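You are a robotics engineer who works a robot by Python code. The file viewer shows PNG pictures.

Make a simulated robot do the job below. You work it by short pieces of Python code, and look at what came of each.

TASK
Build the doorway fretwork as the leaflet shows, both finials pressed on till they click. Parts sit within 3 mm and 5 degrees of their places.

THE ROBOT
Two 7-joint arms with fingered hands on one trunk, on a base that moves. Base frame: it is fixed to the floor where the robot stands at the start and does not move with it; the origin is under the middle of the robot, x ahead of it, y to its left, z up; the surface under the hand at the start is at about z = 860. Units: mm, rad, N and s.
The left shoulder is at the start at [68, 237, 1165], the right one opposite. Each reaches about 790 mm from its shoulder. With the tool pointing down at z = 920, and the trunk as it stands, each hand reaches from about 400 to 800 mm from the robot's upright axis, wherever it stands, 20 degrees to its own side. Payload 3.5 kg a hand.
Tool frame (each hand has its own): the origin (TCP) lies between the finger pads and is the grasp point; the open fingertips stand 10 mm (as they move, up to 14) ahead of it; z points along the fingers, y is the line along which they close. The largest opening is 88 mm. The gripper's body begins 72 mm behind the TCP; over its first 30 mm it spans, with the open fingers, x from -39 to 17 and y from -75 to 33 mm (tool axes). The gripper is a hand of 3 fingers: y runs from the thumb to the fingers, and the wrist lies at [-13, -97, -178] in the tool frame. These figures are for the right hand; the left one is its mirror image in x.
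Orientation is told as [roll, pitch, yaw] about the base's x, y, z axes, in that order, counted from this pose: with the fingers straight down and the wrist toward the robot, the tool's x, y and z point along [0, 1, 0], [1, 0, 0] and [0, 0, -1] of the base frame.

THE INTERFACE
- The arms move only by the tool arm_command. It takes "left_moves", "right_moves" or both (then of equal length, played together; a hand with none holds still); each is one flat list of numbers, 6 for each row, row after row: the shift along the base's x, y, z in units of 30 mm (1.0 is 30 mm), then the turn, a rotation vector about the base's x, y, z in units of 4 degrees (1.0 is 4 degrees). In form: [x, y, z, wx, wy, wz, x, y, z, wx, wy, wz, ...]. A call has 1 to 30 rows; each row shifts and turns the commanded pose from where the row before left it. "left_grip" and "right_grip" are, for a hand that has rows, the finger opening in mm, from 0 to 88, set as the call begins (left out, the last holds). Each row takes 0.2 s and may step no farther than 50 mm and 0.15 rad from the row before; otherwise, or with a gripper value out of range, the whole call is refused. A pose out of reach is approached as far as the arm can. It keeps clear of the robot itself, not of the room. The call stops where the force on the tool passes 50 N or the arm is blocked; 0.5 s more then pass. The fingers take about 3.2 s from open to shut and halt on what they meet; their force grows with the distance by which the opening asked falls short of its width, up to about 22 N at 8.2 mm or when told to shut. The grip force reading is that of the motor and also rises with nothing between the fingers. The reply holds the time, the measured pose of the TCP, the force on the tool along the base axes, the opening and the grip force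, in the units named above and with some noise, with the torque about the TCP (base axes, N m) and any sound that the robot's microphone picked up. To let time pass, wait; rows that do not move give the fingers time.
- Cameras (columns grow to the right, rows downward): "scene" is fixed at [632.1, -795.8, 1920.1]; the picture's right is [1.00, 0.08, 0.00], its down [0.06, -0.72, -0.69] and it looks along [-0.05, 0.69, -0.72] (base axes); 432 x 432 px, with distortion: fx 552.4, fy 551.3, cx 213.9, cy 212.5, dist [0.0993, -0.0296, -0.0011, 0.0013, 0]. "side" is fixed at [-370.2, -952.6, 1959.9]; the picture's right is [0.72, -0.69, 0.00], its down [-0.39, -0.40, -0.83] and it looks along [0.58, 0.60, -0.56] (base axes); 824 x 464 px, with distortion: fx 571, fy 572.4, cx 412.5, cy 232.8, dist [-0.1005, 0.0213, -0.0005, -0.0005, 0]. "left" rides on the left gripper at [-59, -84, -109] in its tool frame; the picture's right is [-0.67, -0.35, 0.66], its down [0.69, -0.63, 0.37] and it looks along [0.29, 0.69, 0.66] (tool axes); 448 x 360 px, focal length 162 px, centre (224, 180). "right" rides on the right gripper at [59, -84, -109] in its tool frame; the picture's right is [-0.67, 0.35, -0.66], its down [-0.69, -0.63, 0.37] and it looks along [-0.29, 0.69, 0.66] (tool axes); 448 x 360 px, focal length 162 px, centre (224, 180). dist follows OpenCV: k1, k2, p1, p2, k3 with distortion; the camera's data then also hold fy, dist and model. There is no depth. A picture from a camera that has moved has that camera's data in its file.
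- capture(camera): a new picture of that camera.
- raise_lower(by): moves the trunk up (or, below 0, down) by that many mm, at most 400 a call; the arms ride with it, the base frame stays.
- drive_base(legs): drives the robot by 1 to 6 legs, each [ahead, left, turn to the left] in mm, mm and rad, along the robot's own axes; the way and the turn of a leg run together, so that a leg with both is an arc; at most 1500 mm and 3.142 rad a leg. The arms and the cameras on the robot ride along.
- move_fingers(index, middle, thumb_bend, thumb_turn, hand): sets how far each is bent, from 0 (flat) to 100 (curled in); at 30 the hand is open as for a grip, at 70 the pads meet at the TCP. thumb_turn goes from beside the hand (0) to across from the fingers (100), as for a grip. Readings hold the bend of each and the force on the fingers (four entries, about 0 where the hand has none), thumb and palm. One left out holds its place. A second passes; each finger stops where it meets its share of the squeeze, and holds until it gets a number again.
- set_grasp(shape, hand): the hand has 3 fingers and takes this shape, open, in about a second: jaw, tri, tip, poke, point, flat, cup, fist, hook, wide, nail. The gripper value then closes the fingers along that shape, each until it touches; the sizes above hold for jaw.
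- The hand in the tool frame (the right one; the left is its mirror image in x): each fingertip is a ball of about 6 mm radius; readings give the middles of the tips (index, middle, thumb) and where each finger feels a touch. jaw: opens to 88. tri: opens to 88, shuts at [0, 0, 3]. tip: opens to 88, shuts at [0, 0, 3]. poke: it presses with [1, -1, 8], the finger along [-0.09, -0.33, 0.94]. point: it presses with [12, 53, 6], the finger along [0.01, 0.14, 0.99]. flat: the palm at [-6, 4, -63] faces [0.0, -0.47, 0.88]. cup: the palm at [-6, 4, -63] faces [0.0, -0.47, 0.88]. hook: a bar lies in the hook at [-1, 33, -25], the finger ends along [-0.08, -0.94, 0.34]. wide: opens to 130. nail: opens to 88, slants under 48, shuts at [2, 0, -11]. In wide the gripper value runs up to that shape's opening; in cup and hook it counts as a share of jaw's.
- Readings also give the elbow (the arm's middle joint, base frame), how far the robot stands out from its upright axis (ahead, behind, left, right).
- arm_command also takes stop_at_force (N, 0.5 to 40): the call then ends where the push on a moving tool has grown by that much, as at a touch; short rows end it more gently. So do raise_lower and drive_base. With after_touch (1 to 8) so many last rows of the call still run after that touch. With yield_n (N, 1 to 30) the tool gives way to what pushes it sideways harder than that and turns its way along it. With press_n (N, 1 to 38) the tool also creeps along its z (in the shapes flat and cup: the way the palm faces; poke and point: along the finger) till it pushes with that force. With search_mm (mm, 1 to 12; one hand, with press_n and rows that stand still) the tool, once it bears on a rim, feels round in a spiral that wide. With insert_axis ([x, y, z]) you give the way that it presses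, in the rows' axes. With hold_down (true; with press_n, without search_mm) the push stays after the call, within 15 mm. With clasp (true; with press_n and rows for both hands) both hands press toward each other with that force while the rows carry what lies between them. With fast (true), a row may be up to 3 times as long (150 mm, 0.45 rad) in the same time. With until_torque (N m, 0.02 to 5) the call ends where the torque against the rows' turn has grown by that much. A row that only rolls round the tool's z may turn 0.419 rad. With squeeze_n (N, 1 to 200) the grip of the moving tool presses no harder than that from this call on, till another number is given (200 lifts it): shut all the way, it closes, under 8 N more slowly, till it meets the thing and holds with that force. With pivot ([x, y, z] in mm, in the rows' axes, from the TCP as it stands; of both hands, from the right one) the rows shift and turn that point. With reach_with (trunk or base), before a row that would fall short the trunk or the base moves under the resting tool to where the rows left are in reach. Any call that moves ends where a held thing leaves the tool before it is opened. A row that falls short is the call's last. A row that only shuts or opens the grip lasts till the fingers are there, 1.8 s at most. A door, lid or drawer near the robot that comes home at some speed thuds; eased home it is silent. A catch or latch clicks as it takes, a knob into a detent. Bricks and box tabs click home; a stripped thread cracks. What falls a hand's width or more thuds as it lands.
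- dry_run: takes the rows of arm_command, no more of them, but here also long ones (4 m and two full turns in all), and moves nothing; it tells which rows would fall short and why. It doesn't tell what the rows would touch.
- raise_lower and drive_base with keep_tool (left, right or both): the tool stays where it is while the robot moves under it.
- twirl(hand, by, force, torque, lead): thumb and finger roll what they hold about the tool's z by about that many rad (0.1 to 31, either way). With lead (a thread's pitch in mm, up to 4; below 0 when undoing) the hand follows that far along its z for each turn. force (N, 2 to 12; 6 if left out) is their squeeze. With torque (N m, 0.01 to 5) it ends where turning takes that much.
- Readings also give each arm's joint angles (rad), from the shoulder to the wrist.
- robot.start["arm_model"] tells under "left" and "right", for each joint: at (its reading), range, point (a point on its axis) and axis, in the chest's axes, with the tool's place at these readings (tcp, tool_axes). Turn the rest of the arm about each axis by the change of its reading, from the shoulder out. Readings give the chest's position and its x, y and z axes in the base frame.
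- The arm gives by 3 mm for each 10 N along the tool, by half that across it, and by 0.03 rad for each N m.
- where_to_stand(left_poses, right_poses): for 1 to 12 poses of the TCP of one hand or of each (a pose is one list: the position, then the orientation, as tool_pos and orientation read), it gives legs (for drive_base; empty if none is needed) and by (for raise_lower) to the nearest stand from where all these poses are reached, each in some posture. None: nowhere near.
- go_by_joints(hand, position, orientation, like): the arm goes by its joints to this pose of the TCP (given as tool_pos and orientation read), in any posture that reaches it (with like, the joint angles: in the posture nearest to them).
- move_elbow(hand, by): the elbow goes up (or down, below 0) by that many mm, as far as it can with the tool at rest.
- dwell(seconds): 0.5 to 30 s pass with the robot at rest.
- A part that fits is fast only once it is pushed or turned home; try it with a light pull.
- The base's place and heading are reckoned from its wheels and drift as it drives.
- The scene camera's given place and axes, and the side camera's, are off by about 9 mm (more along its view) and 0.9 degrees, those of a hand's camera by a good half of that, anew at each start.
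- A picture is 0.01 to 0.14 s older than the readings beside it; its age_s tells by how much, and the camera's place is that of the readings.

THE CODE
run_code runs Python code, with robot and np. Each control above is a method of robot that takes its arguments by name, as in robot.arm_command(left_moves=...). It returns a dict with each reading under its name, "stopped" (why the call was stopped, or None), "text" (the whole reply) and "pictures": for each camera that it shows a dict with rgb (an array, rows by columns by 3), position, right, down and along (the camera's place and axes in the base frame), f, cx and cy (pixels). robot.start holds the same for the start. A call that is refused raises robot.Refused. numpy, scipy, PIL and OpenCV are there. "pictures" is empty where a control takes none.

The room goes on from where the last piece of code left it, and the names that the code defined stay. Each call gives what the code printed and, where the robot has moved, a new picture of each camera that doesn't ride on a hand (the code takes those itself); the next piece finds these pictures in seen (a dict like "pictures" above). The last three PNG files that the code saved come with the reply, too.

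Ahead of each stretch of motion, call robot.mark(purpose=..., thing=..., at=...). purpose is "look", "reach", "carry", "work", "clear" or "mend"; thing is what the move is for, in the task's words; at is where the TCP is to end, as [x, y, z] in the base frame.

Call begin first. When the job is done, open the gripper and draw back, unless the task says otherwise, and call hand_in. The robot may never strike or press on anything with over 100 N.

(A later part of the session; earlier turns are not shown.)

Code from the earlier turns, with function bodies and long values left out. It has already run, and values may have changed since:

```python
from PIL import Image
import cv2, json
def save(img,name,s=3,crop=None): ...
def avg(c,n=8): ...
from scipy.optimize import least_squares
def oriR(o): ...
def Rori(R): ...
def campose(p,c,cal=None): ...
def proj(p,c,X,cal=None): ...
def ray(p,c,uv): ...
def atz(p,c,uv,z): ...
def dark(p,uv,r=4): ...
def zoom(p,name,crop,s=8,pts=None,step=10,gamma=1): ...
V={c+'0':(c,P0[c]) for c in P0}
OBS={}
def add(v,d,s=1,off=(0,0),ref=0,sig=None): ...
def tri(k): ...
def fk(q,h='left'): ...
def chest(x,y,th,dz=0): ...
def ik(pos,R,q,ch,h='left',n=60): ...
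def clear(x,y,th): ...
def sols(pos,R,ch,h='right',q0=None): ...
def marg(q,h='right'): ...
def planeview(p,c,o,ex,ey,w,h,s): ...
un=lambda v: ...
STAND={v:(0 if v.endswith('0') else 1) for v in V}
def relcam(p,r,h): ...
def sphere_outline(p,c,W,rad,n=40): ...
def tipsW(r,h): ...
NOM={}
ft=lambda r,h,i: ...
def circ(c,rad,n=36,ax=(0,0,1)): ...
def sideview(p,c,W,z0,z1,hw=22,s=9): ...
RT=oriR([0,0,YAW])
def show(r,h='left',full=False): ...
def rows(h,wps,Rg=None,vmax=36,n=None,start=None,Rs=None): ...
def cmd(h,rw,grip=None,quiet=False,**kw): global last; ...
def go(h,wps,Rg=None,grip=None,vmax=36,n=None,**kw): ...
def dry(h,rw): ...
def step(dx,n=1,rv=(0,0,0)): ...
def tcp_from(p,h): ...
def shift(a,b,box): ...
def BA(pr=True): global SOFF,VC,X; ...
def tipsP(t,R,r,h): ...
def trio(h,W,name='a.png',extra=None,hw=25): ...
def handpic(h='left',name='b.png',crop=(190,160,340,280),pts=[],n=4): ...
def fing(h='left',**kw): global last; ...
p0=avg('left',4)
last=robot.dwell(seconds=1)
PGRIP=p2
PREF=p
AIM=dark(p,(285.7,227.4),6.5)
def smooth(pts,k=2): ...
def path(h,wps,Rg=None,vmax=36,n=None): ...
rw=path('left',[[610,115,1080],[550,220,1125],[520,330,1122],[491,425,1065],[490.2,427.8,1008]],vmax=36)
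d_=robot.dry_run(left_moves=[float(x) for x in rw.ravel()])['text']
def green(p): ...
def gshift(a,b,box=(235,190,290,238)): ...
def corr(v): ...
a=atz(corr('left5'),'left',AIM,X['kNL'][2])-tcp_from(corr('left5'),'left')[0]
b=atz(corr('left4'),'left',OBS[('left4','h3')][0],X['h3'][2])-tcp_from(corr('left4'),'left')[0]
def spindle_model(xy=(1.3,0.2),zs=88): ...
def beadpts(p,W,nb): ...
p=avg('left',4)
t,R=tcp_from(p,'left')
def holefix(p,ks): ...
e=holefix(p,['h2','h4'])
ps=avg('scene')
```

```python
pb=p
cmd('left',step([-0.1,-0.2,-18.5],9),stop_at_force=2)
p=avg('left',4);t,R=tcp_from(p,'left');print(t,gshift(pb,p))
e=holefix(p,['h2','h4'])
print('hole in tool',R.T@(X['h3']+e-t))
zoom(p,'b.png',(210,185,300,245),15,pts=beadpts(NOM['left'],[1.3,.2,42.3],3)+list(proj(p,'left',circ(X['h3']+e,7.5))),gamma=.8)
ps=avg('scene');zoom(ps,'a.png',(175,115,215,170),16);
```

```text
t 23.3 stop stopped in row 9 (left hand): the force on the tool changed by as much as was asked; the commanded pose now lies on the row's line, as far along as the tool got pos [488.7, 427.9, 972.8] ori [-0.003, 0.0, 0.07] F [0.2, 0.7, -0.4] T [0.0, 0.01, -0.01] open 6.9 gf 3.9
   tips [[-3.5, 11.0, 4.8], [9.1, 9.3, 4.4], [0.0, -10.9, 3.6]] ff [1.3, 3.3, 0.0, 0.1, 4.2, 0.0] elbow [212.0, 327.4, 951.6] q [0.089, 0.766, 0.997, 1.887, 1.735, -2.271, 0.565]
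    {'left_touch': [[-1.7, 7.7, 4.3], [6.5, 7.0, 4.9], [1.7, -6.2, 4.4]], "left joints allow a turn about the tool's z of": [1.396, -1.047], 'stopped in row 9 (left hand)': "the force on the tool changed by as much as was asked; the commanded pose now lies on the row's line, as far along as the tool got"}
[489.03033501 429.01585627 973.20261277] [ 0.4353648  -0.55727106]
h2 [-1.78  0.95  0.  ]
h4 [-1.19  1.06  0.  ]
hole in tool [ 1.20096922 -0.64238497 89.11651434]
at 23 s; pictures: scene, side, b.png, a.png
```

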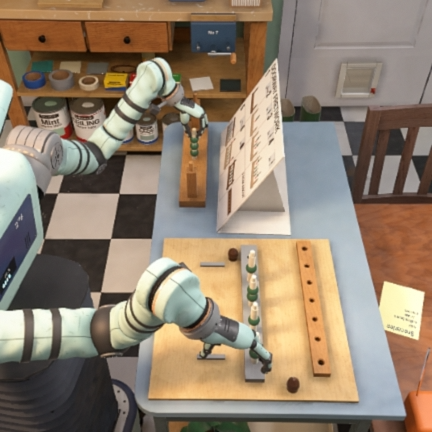

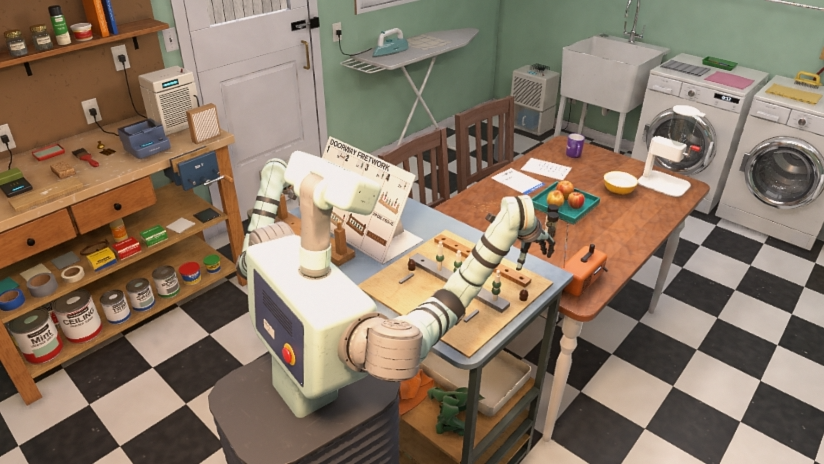

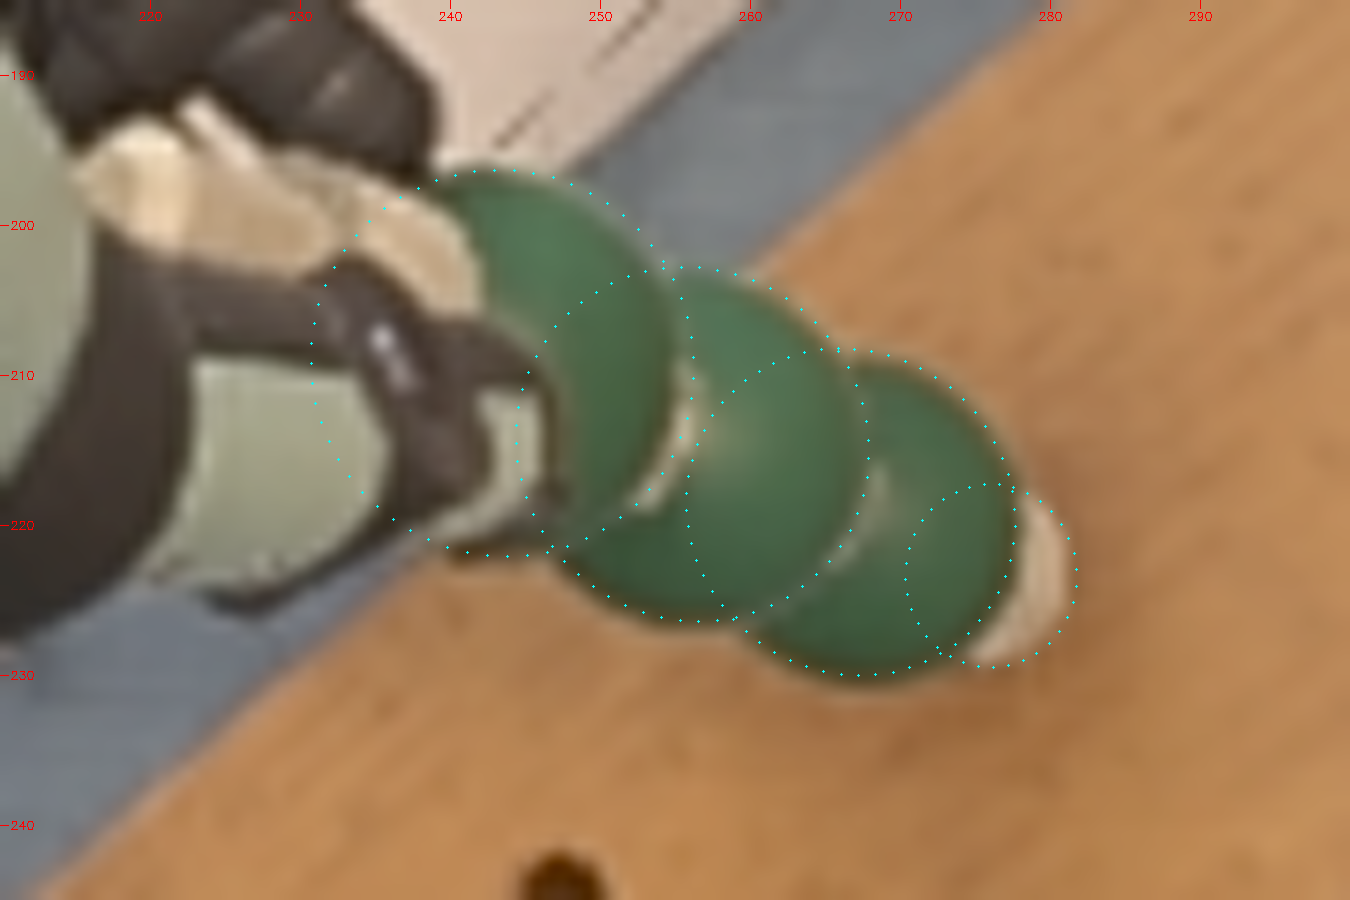

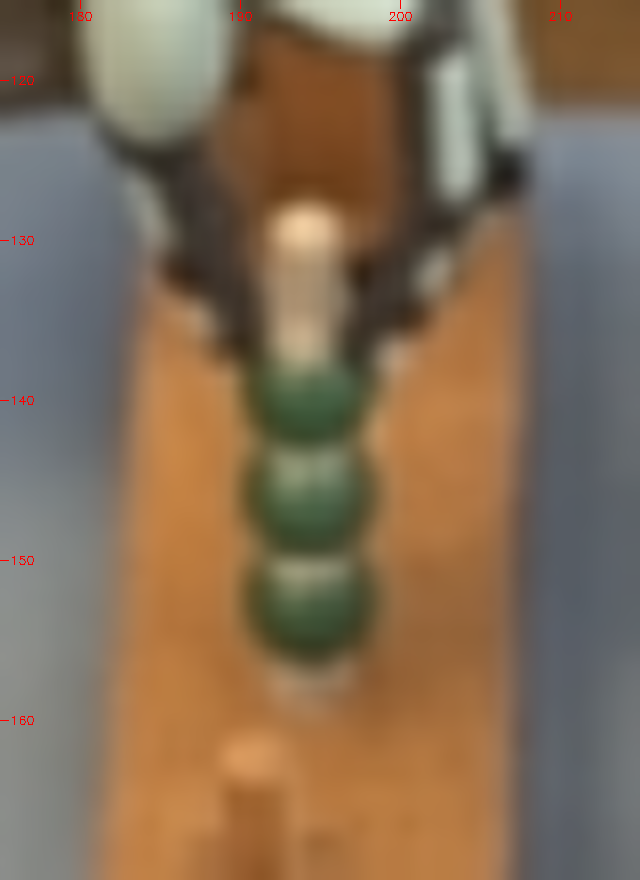

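```python
from scipy.ndimage import map_coordinates
BZ={1:[0],2:[-11.7,11.7],3:[-23.4,0,23.4]}
def beadfit(p,nb,zc,top=None,x0=(1.3,0),rad=12.0):
    # beads in the tool frame; top=(x,y) at the fingertips gives a tilted axis, else parallel to z
    N=NOM['left'];t,_=campose(N,'left');red=p['rgb'][...,0].astype(float);G=green(p)
    def cen(x):
        if top is None: return [np.array([x[0],x[1],zc+z]) for z in BZ[nb]]
        return [np.array([*(np.array(top)+(np.array(x[:2])-top)*(zc+z-4)/(zc+58-4)),zc+z]) for z in BZ[nb]]
    x=np.array(x0,float)
    for w in(5,3,2):
        C=cen(x);E=[]
        for i,c in enumerate(C):
            uc=proj(N,'left',c)
            for uv in sphere_outline(N,'left',c,rad,72):
                n=un(uv-uc);_,dd=ray(N,'left',uv+2*n)
                if any(np.linalg.norm(np.cross(c2-t,dd))<rad+1 for j,c2 in enumerate(C) if j!=i): continue
                s=np.arange(-w,w+.01,.1);Q=uv+s[:,None]*n-.5
                pr=map_coordinates(red,[Q[:,1],Q[:,0]],order=1);g=np.convolve(np.gradient(pr),np.ones(13),'same');k=g.argmax()
                if g[k]<35 or k<6 or k>len(s)-7: continue
                ww=np.clip(g-.6*g[k],0,None)*(np.abs(s-s[k])<1.5);e=uv+n*(ww*s).sum()/ww.sum();q=e-2.5*n-.5
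                if map_coordinates(G,[[q[1]],[q[0]]],order=1)[0]<.8: continue
                E.append((i,ray(N,'left',e)[1]))
        f=lambda x:[np.linalg.norm(np.cross(cen(x)[i]-t,dd))-rad for i,dd in E]
        s=least_squares(f,x,loss='soft_l1',f_scale=.3);x=s.x
    print('beadfit',x.round(2),'n',len(E),'res mean/sd',np.mean(s.fun).round(2),np.std(s.fun).round(2))
    return x,sum([sphere_outline(N,'left',c,rad,60) for c in cen(x)],[])
beadfit(p0,3,42.3);beadfit(PGRIP,3,42.3);beadfit(pb,3,42.3,top=(1.3,.3));beadfit(p,3,42.3,top=(1.3,.3))
def release_and_fetch(name_old,key,name,nb):
    c=np.array(last['left_tool_pos'])
    robot.mark(purpose='clear',thing=name_old,at=[float(c[0]),float(c[1]),1020.])
    cmd('left',step([0,0,0]),32,quiet=True)
    g=X[key]-RT@np.array([1.3,0,0]);g[2]=972.5
    robot.mark(purpose='reach',thing=name,at=[float(v) for v in g])
    rw=path('left',[[c[0],c[1],1030],[c[0]+8,c[1]-25,1068],[560,200,1075],[g[0]-8,g[1]+22,1062],[g[0],g[1],1030],g],vmax=40)
    d_=robot.dry_run(left_moves=[float(x) for x in rw.ravel()])['text']
    assert d_.startswith('every'),d_
    cmd('left',rw)
    return look_pick(key,nb)
def look_pick(key,nb):
    p=avg('left',4);t,R=tcp_from(p,'left');z=(t[2]+last['left_tool_pos'][2])/2;print('tcp',t.round(1),'by map',R.T@(X[key]-t))
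    x,pts=beadfit(p,nb,z-930.2)
    zoom(p,'b.png',(200,175,300,250),13,pts=pts,gamma=.8)
    return x,z
x,z=release_and_fetch('three-bead spindle','t3','two-bead spindle',2)
ps=avg('scene');zoom(ps,'a.png',(170,85,220,210),8);
```

```text
beadfit [1.52 0.38] n 82 res mean/sd 0.28 0.3
beadfit [ 1.78 -0.25] n 84 res mean/sd 0.32 0.33
beadfit [ 3.67 -1.33] n 74 res mean/sd 0.22 0.28
beadfit [ 1.12 -1.94] n 77 res mean/sd 0.26 0.3
t 29.4 stop None pos [669.6, -76.2, 973.3] ori [-0.003, 0.0, 0.07] F [-0.2, -0.1, 0.2] T [0.0, 0.0, 0.01] open 30.4 gf 0.0
   tips [[-5.8, 21.2, 3.8], [10.6, 21.7, 3.6], [0.3, -23.0, 3.2]] ff [0.1, 0.0, 0.0, 0.0, 0.0, 0.0] elbow [464.2, 189.3, 1065.8] q [1.166, 0.672, -0.782, 1.799, 1.358, -2.126, 1.929]
    {"left joints allow a turn about the tool's z of": [2.793, -0.698]}
tcp [670.6 -76.  973.6] by map [  3.52418634  -1.30861572 -14.61770374]
beadfit [ 1.04 -0.86] n 56 res mean/sd 0.19 0.26
at 29 s; pictures: scene, side, b.png, a.png
```

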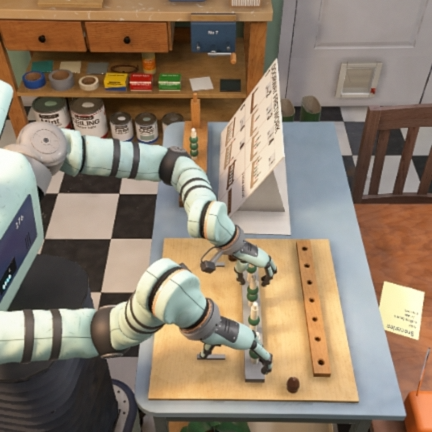

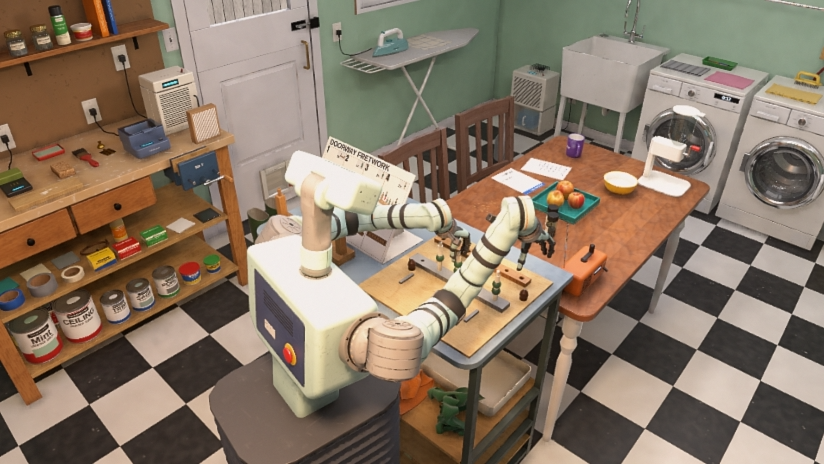

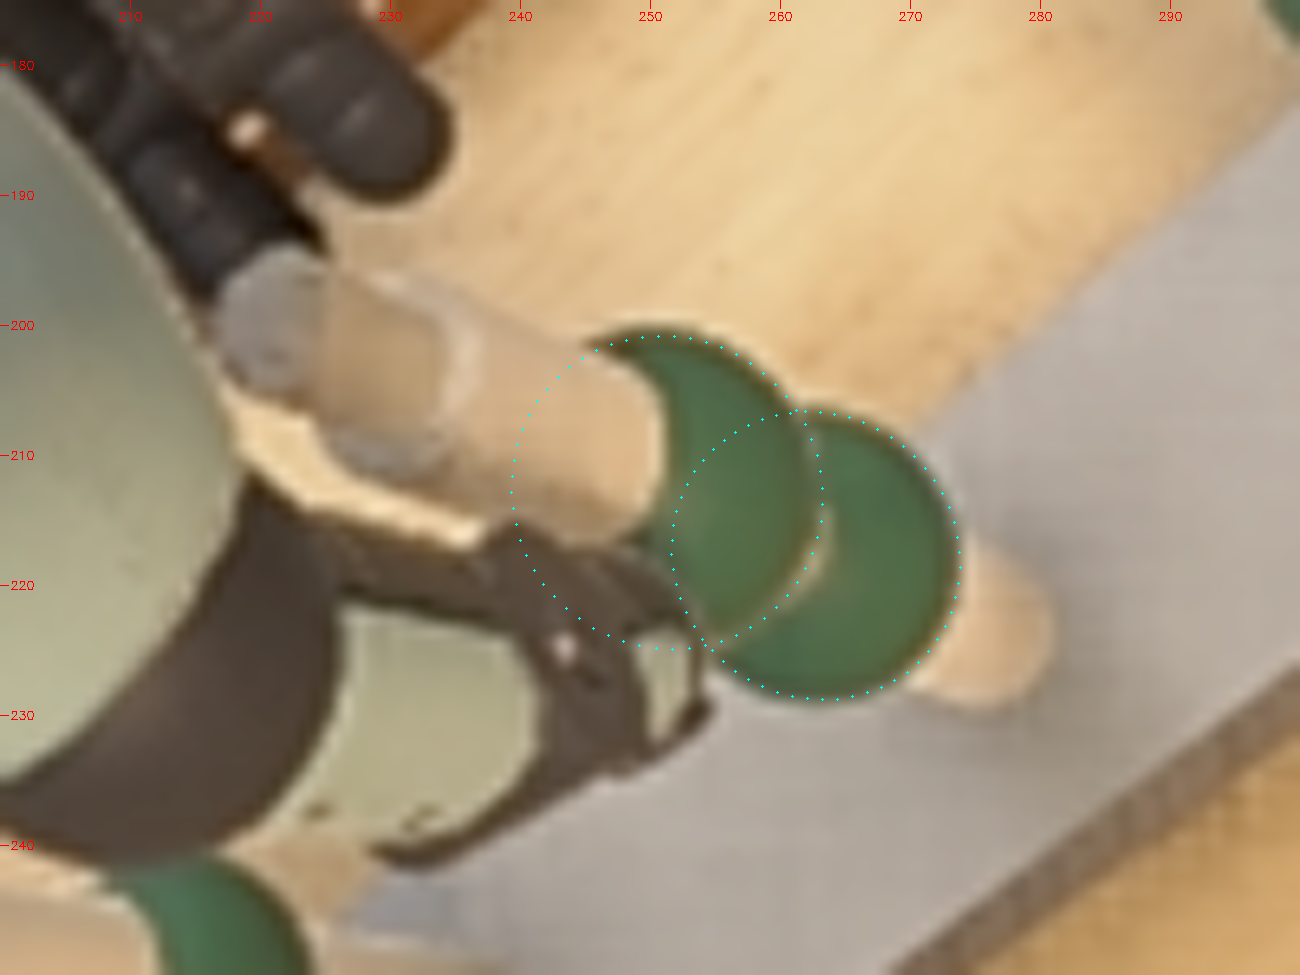

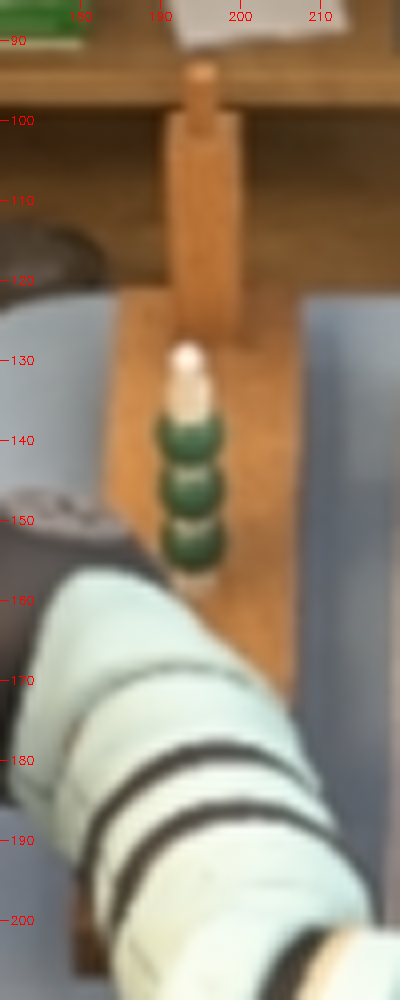

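```python
x,z=look_pick('t3',2)
def centre(x,z,tx=(1.5,0.2)):
    dxy=RT@np.array([x[0]-tx[0],x[1]-tx[1],0]);dxy[2]=972.5-z;print('corr',dxy.round(2))
    cmd('left',step(dxy,2),19,quiet=True)
centre(x,z)
x,z=look_pick('t3',2);show(last)
```

```text
tcp [670.6 -76.  973.6] by map [  3.52418634  -1.30861572 -14.61770374]
beadfit [ 1.04 -0.86] n 56 res mean/sd 0.19 0.26
corr [-1.02 -0.53 -0.97]
tcp [668.8 -74.9 972.7] by map [  2.29709451   0.38847495 -15.58632269]
beadfit [0.95 0.03] n 60 res mean/sd 0.2 0.27
t 30.6 stop None pos [668.0, -73.1, 971.4] ori [-0.001, 0.0, 0.07] F [0.0, 0.4, -1.1] T [0.01, 0.02, 0.04] open 20.6 gf 0.1
   tips [[-4.8, 14.5, 2.8], [9.4, 15.3, 2.6], [0.5, -15.5, 1.7]] ff [0.0, 0.1, 0.0, 0.0, 0.0, 0.0] elbow [464.2, 184.5, 1067.1] q [1.162, 0.672, -0.784, 1.803, 1.356, -2.126, 1.932]
    {"left joints allow a turn about the tool's z of": [2.793, -0.698]}
at 31 s; pictures: scene, side, b.png
```

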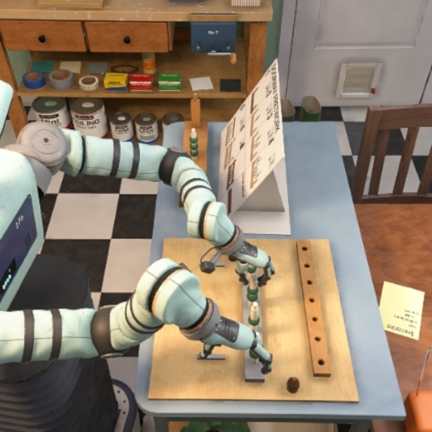

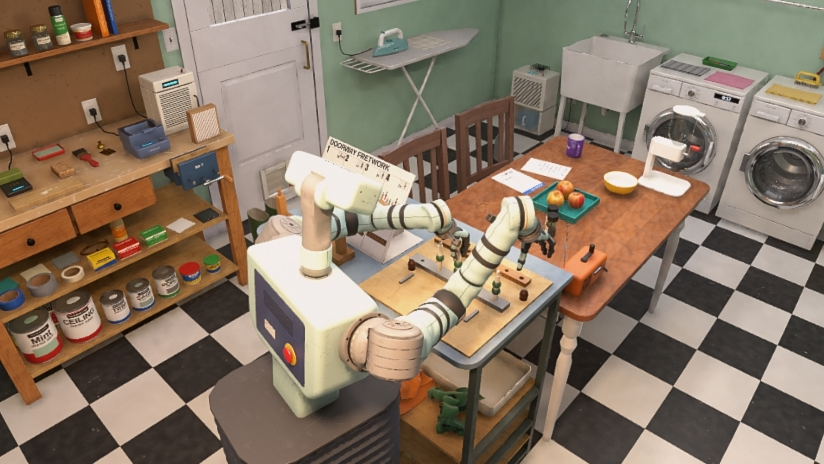

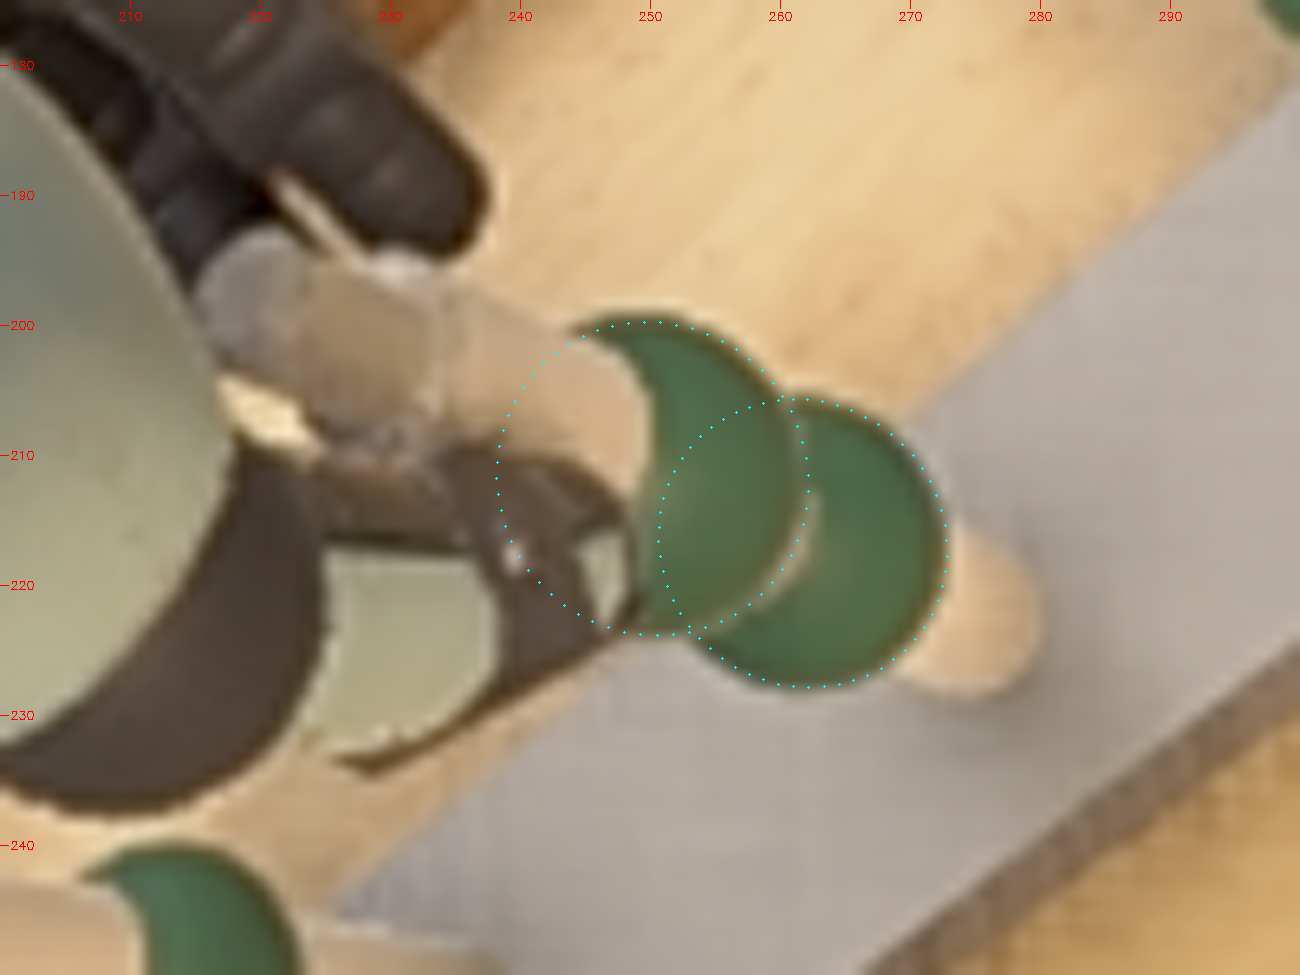

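```python
def grip_lift(nb,name,hk):
    global PGRIP
    fing(index=66,middle=67.4,thumb_bend=68)
    PGRIP=avg('left',4);x,_=beadfit(PGRIP,nb,42.3)
    ff=last['left_finger forces']
    if not(-1<x[0]<3.2 and ff[4]>2): zoom(PGRIP,'b.png',(200,175,300,250),13);raise Exception('grip poor')
    robot.mark(purpose='carry',thing=name,at=[float(X[hk][0]),float(X[hk][1]-1.5),972.5])
    cmd('left',np.vstack([step([0,0,8],2),step([0,0,17],2)]))
    p=avg('left',4);x,pts=beadfit(p,nb,42.3,top=(1.3,.3));print(gshift(PGRIP,p))
    zoom(p,'b.png',(200,175,300,250),13,pts=pts,gamma=.8);return p,x
p,x=grip_lift(2,'two-bead spindle','h2')
```

```text
t 31.9 stop None pos [668.0, -73.1, 971.8] ori [-0.003, -0.002, 0.07] F [-0.8, 0.1, 1.3] T [-0.03, -0.05, 0.0] open 7.1 gf 4.3
   tips [[-5.2, 12.3, 4.2], [9.0, 11.4, 4.7], [-0.5, -9.9, 3.1]] ff [2.2, 2.8, 0.1, 0.0, 4.1, 0.0] elbow [464.2, 184.5, 1067.1] q [1.162, 0.672, -0.784, 1.803, 1.356, -2.126, 1.932]
    {'left_mean force': [0.15, 0.11, 0.19], 'left_touch': [[-2.9, 9.3, 3.7], [6.2, 8.2, 4.4], [1.2, -5.2, 3.4]], 'right_mean force': [-0.3, -0.04, -0.02]}
   bend [63.0, 64.0, 68.0, 100.0]
beadfit [1.26 0.8 ] n 69 res mean/sd 0.25 0.29
t 33.1 stop None pos [667.4, -74.0, 997.5] ori [-0.003, -0.002, 0.07] F [0.0, 0.4, 0.0] T [0.01, 0.03, 0.02] open 5.8 gf 5.4
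   tips [[-5.9, 11.0, 4.3], [9.8, 10.9, 3.1], [-0.5, -9.9, 3.1]] ff [2.1, 3.8, 0.1, 0.0, 5.2, 0.0] elbow [469.0, 185.4, 1079.8] q [1.213, 0.688, -0.768, 1.81, 1.442, -2.183, 1.965]
    {'left_touch': [[-2.9, 8.1, 3.4], [6.3, 7.7, 4.4], [1.0, -5.7, 3.1]], "left joints allow a turn about the tool's z of": [2.618, -0.698]}
beadfit [ 1.86 -0.18] n 71 res mean/sd 0.26 0.36
[-0.04742905  0.4379689 ]
at 33 s; pictures: scene, side, b.png
```

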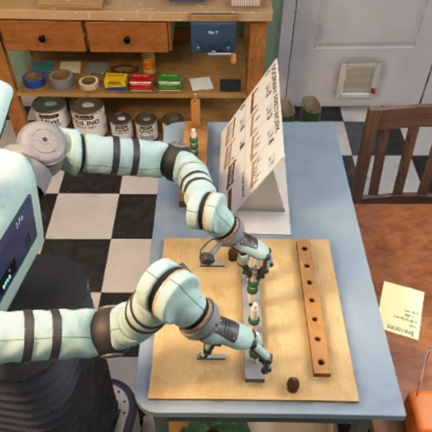

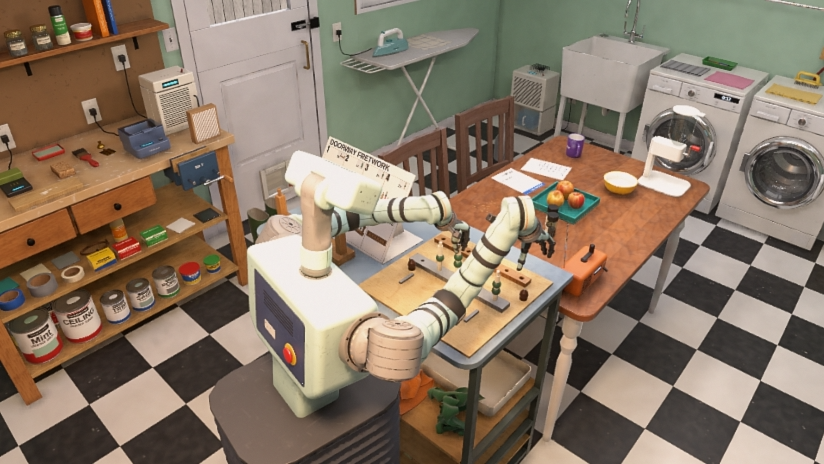

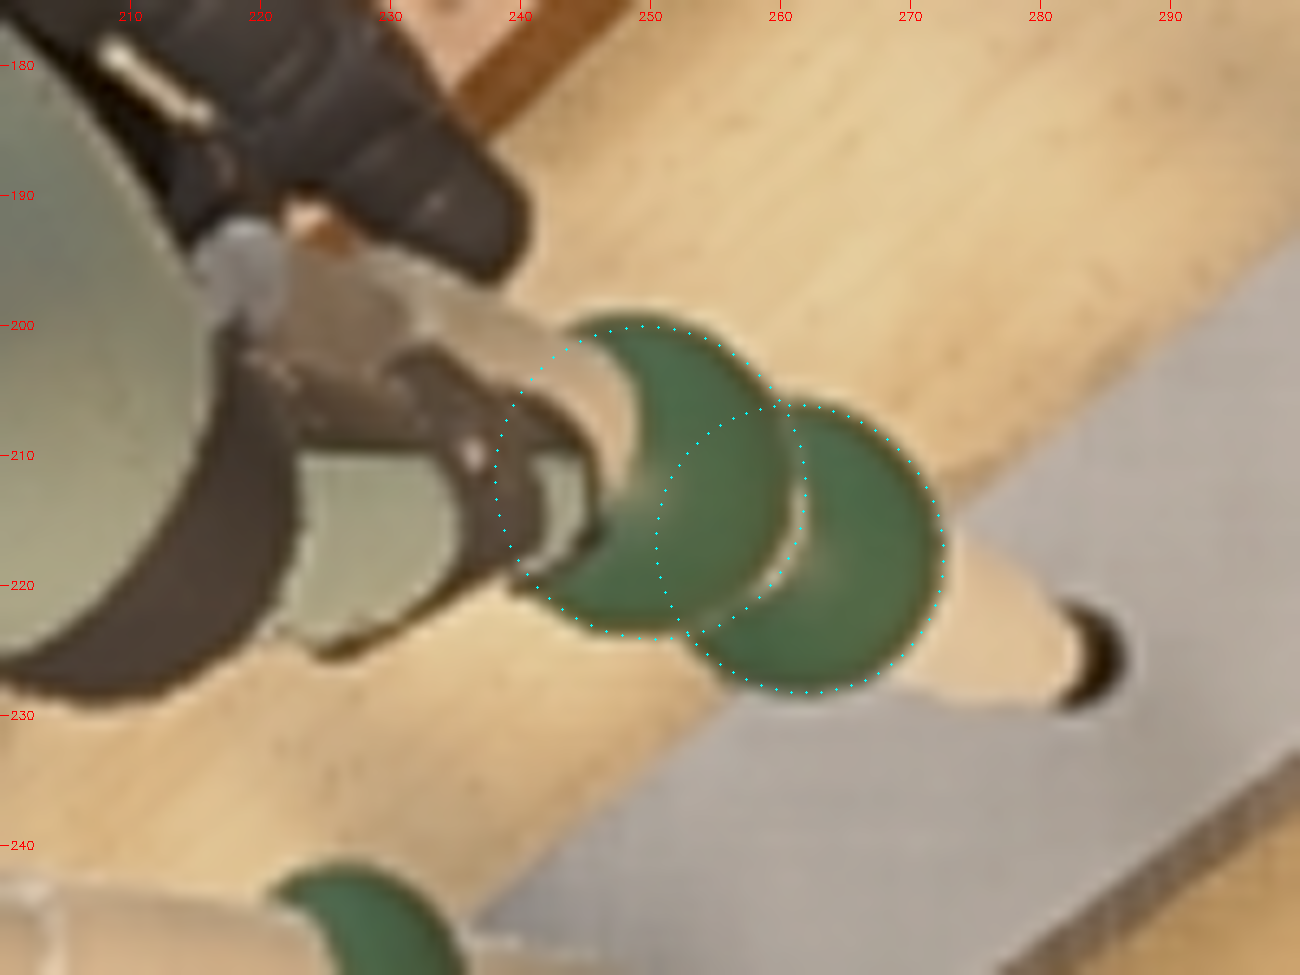

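```python
def carry(hk,nb,refs):
    c=np.array(last['left_tool_pos']);g=X[hk]+[-.5,-1.2,0];g[2]=997
    rw=path('left',[[c[0]-4,c[1],1060],[600,(c[1]+170)/2,1128],[525,min(280,g[1]-60),1132],[g[0],g[1]-2,1132],[g[0],g[1],1060],g],vmax=38)
    d_=robot.dry_run(left_moves=[float(x) for x in rw.ravel()])['text']
    assert d_.startswith('every'),d_
    cmd('left',rw)
    return look_place(hk,nb,refs)
def look_place(hk,nb,refs):
    p=avg('left',4);t,R=tcp_from(p,'left');print('tcp',t.round(1))
    p['position']=p['position']+[0,0,(last['left_tool_pos'][2]-t[2])/2];t,R=tcp_from(p,'left')
    x,pts=beadfit(p,nb,42.3,top=(1.3,.3))
    e=holefix(p,refs);h=R.T@(X[hk]+e-t);print('hole in tool',h.round(2))
    zoom(p,'b.png',(200,160,365,285),8,pts=pts+list(proj(p,'left',np.vstack([circ(X[k]+e,5.3,20) for k in [hk]+refs]))),gamma=.8)
    ps=avg('scene');zoom(ps,'a.png',(172,100,218,190),12)
    dxy=(X[hk]+e-t-R@np.array([x[0],x[1],100.5]));print('to go',dxy.round(2))
    return dxy,t
dxy,t=carry('h2',2,['h1','h4'])
```

```text
t 38.1 stop None pos [486.5, 476.8, 995.6] ori [-0.003, -0.002, 0.07] F [0.3, 0.7, -0.3] T [-0.02, 0.0, 0.01] open 5.8 gf 5.2
   tips [[-5.9, 11.0, 4.3], [9.8, 10.9, 3.1], [-0.5, -9.9, 3.1]] ff [2.1, 3.8, 0.0, 0.0, 4.9, 0.1] elbow [229.3, 342.8, 977.8] q [0.157, 0.864, 1.072, 1.691, 1.761, -2.327, 0.469]
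    {'left_touch': [[-2.5, 7.6, 3.8], [7.7, 8.7, 4.0], [0.6, -4.5, 2.8]], "left joints allow a turn about the tool's z of": [1.222, -1.222]}
tcp [488.5 477.6 995.7]
beadfit [ 2.05 -0.82] n 53 res mean/sd 0.2 0.35
h1 [-0.16  0.01  0.  ]
h4 [-0.09  0.96  0.  ]
hole in tool [  1.88  -2.03 111.55]
to go [ -1.18  -0.25 -11.05]
at 38 s; pictures: scene, side, b.png, a.png
```

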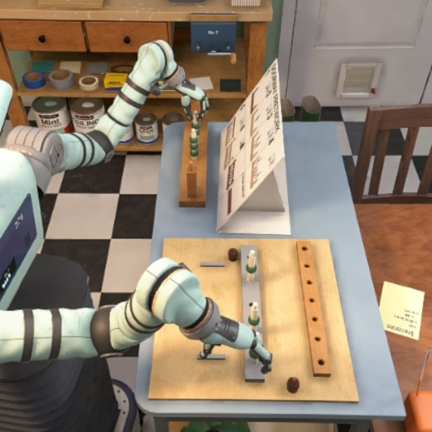

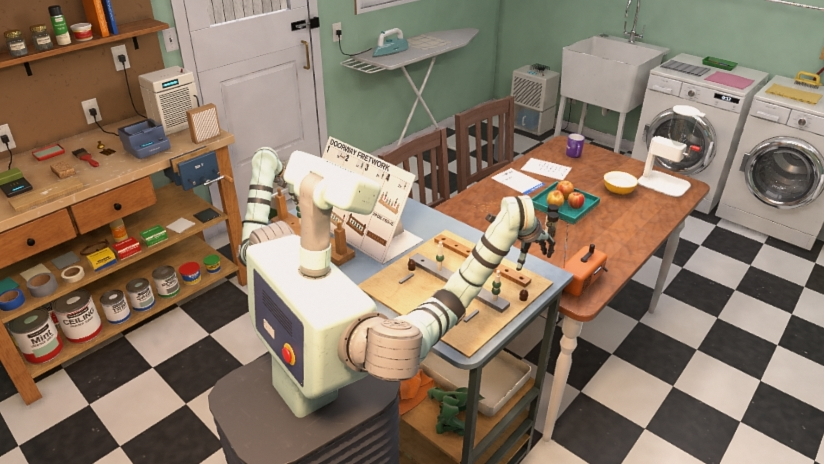

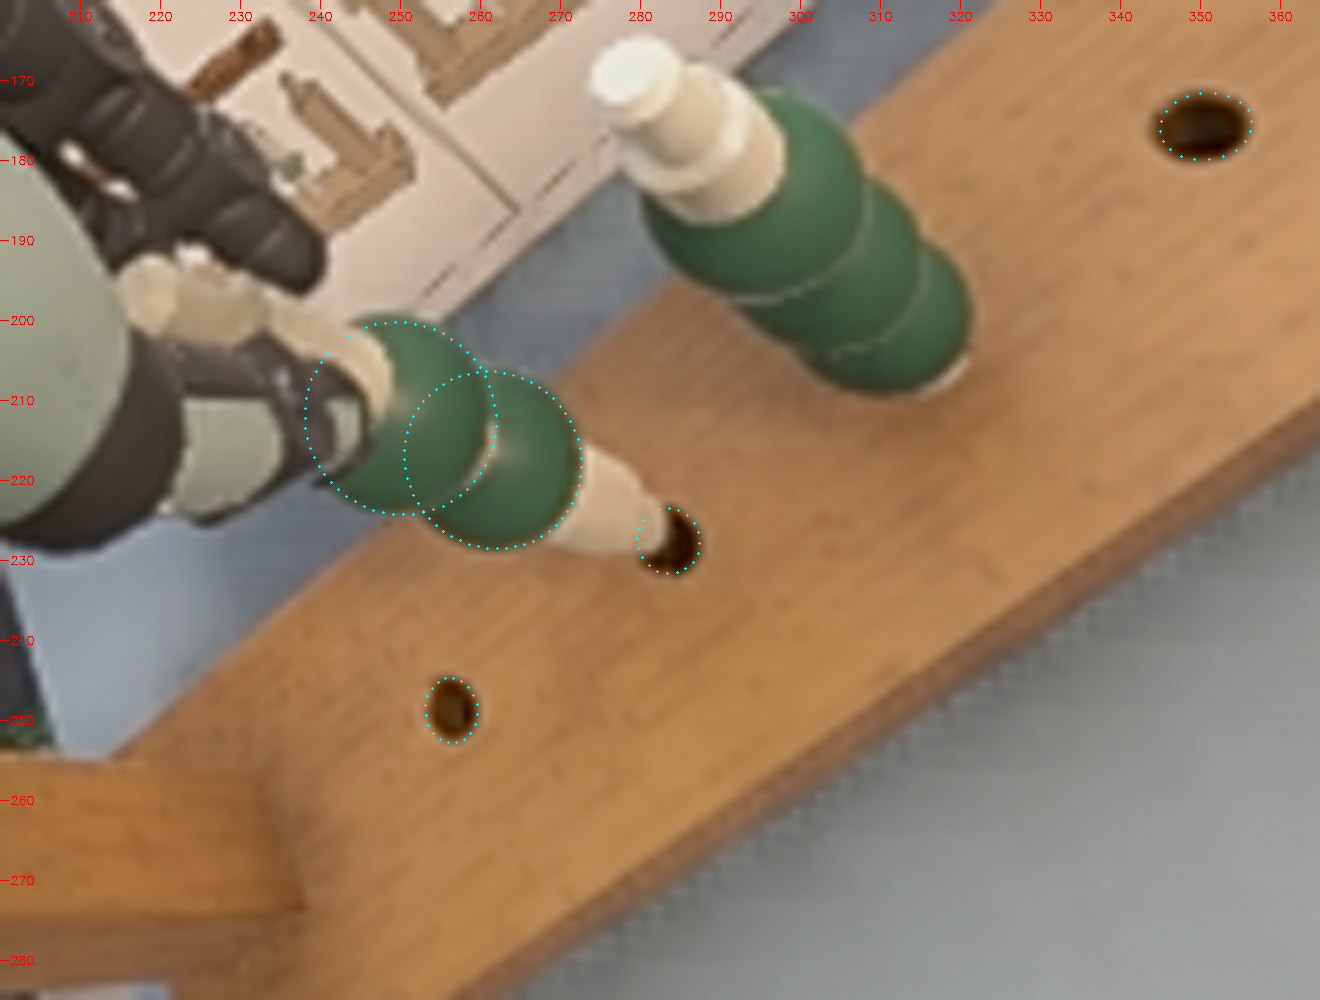

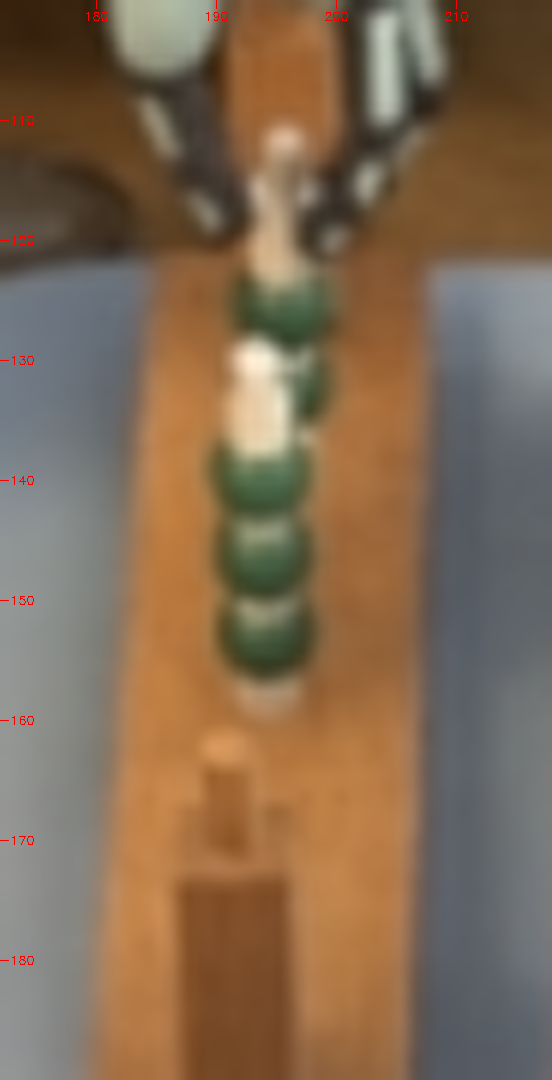

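```python
def insert(dxy,hk,nb,refs):
    rw=np.vstack([step([dxy[0],dxy[1],dxy[2]+4],2),step([0,0,-18.5],8)])
    cmd('left',rw,stop_at_force=2)
    return look_place(hk,nb,refs)
dxy,t=insert(dxy+[-.1,-.1,0],'h2',2,['h1','h4'])
```

```text
t 40.8 stop stopped in row 10 (left hand): the force on the tool changed by as much as was asked; the commanded pose now lies on the row's line, as far along as the tool got pos [487.6, 476.6, 973.8] ori [-0.003, 0.0, 0.07] F [-1.0, 0.4, 1.3] T [-0.01, 0.01, -0.01] open 5.7 gf 5.7
   tips [[-5.9, 11.0, 4.3], [9.8, 10.9, 3.1], [-0.5, -9.9, 3.1]] ff [2.3, 4.1, 0.0, 0.0, 5.4, 0.1] elbow [233.3, 330.7, 959.0] q [0.173, 0.798, 1.084, 1.696, 1.695, -2.309, 0.405]
    {'left_touch': [[-2.4, 8.9, 4.1], [7.4, 7.3, 4.0], [0.8, -5.4, 3.0]], "left joints allow a turn about the tool's z of": [1.396, -3.142], 'stopped in row 10 (left hand)': "the force on the tool changed by as much as was asked; the commanded pose now lies on the row's line, as far along as the tool got"}
tcp [485.9 477.1 973.7]
beadfit [ 2.69 -1.27] n 59 res mean/sd 0.17 0.26
h1 [-2.07  0.75  0.  ]
h4 [-1.84  0.4   0.  ]
hole in tool [ 2.52 -1.08 89.65]
to go [ 0.2  -0.13 10.85]
at 41 s; pictures: scene, side, b.png, a.png
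```

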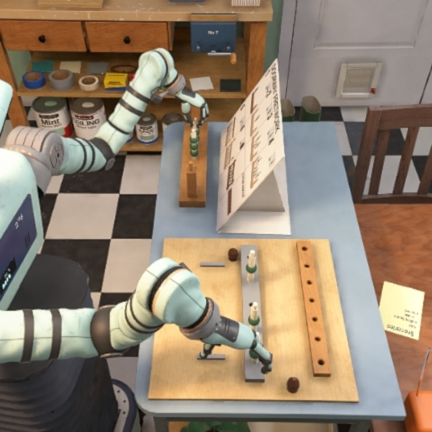

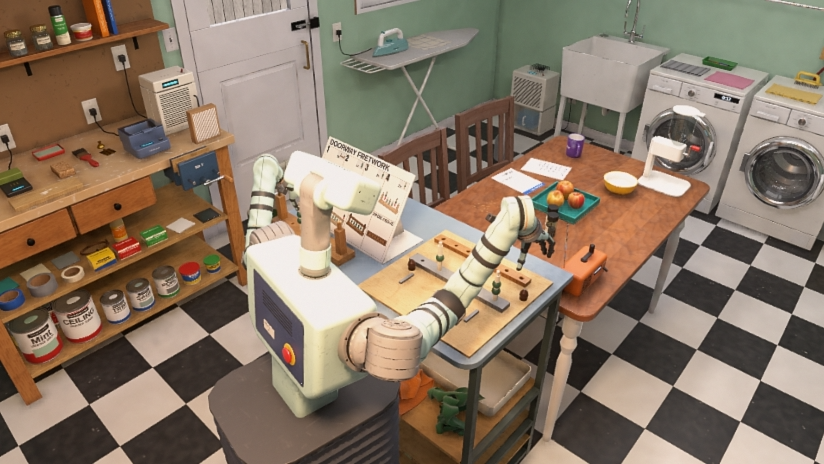

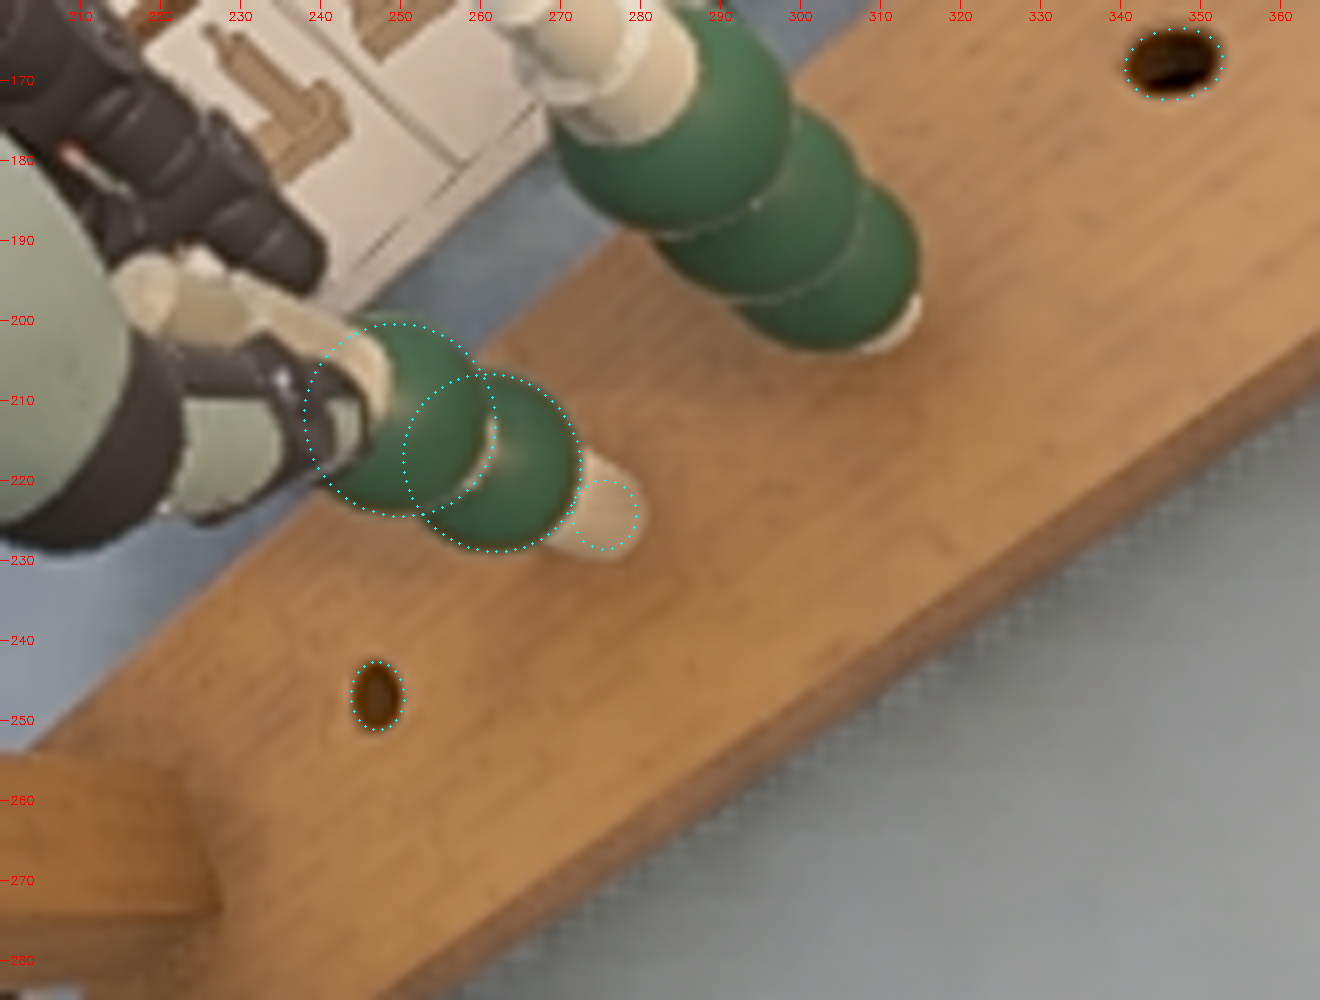

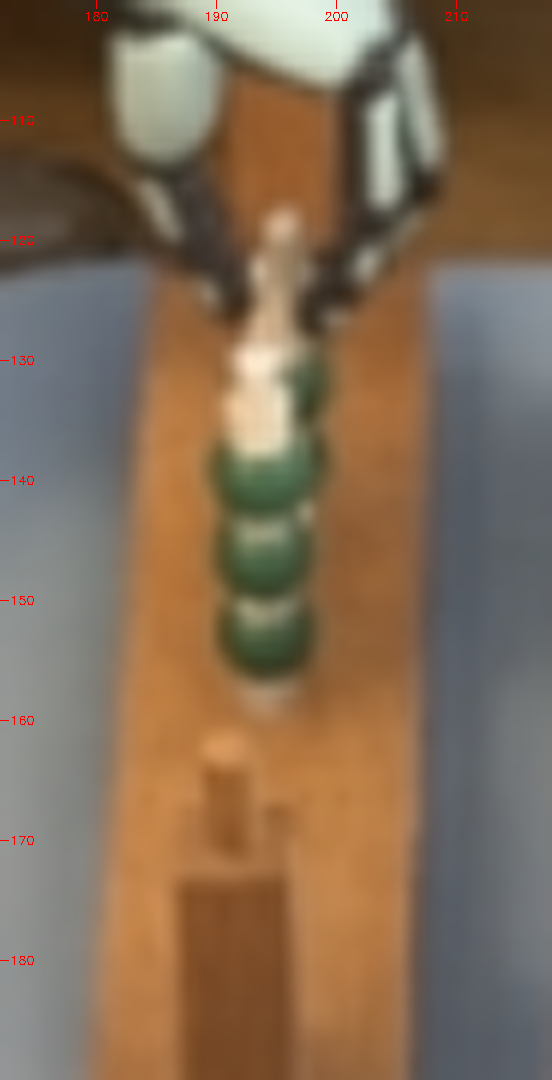

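```python
c=np.array(last['left_tool_pos']);g=X['t5']-RT@np.array([1.3,0,0]);g[2]=972.5
rw=path('left',[[c[0],c[1],1030],[c[0]+8,c[1]-25,1068],[560,200,1070],[g[0]-8,g[1]+30,1040],[g[0],g[1],1015],g],vmax=40)
dry('left',rw)
ch=(np.array(last['chest position']),np.array(last['chest axes']).T)
rc=avg('right',1)['position'];print('right cam',rc)
rp=fk(np.array(last['right_joint angles']),'right')[2]@ch[1].T+ch[0];print(rp.round())
for w in([g[0]-8,g[1]+30,1040],[g[0],g[1],1015],g):
    q,e,pts=ik(w,RT,np.array([1.162,0.672,-0.784,1.803,1.356,-2.126,1.932]),ch);lc=np.array(w)+RT@NOM['left']['position']
    print(np.linalg.norm(pts[4:]-rc,axis=1).round(),np.linalg.norm(lc-rc).round(),np.linalg.norm(pts[5]-rp[5]).round())
```

```text
every row is in reach
left fingertips at the last pose, as now bent (base frame): [[687.0, -219.0, 968.0], [686.0, -203.0, 968.0], [667.0, -214.0, 969.0]]
right cam [ 559.6 -275.7 1225.4]
[[ 130. -306. 1154.]
 [ 144. -371. 1166.]
 [ 218. -338. 1125.]
 [ 405. -269. 1053.]
 [ 465. -288. 1126.]
 [ 536. -347. 1297.]
 [ 569. -351. 1253.]]
[288. 100. 122.] 87.0 191.0
[266.  79. 117.] 109.0 180.0
[281. 104. 149.] 149.0 208.0
at 41 s; pictures: scene, side
```

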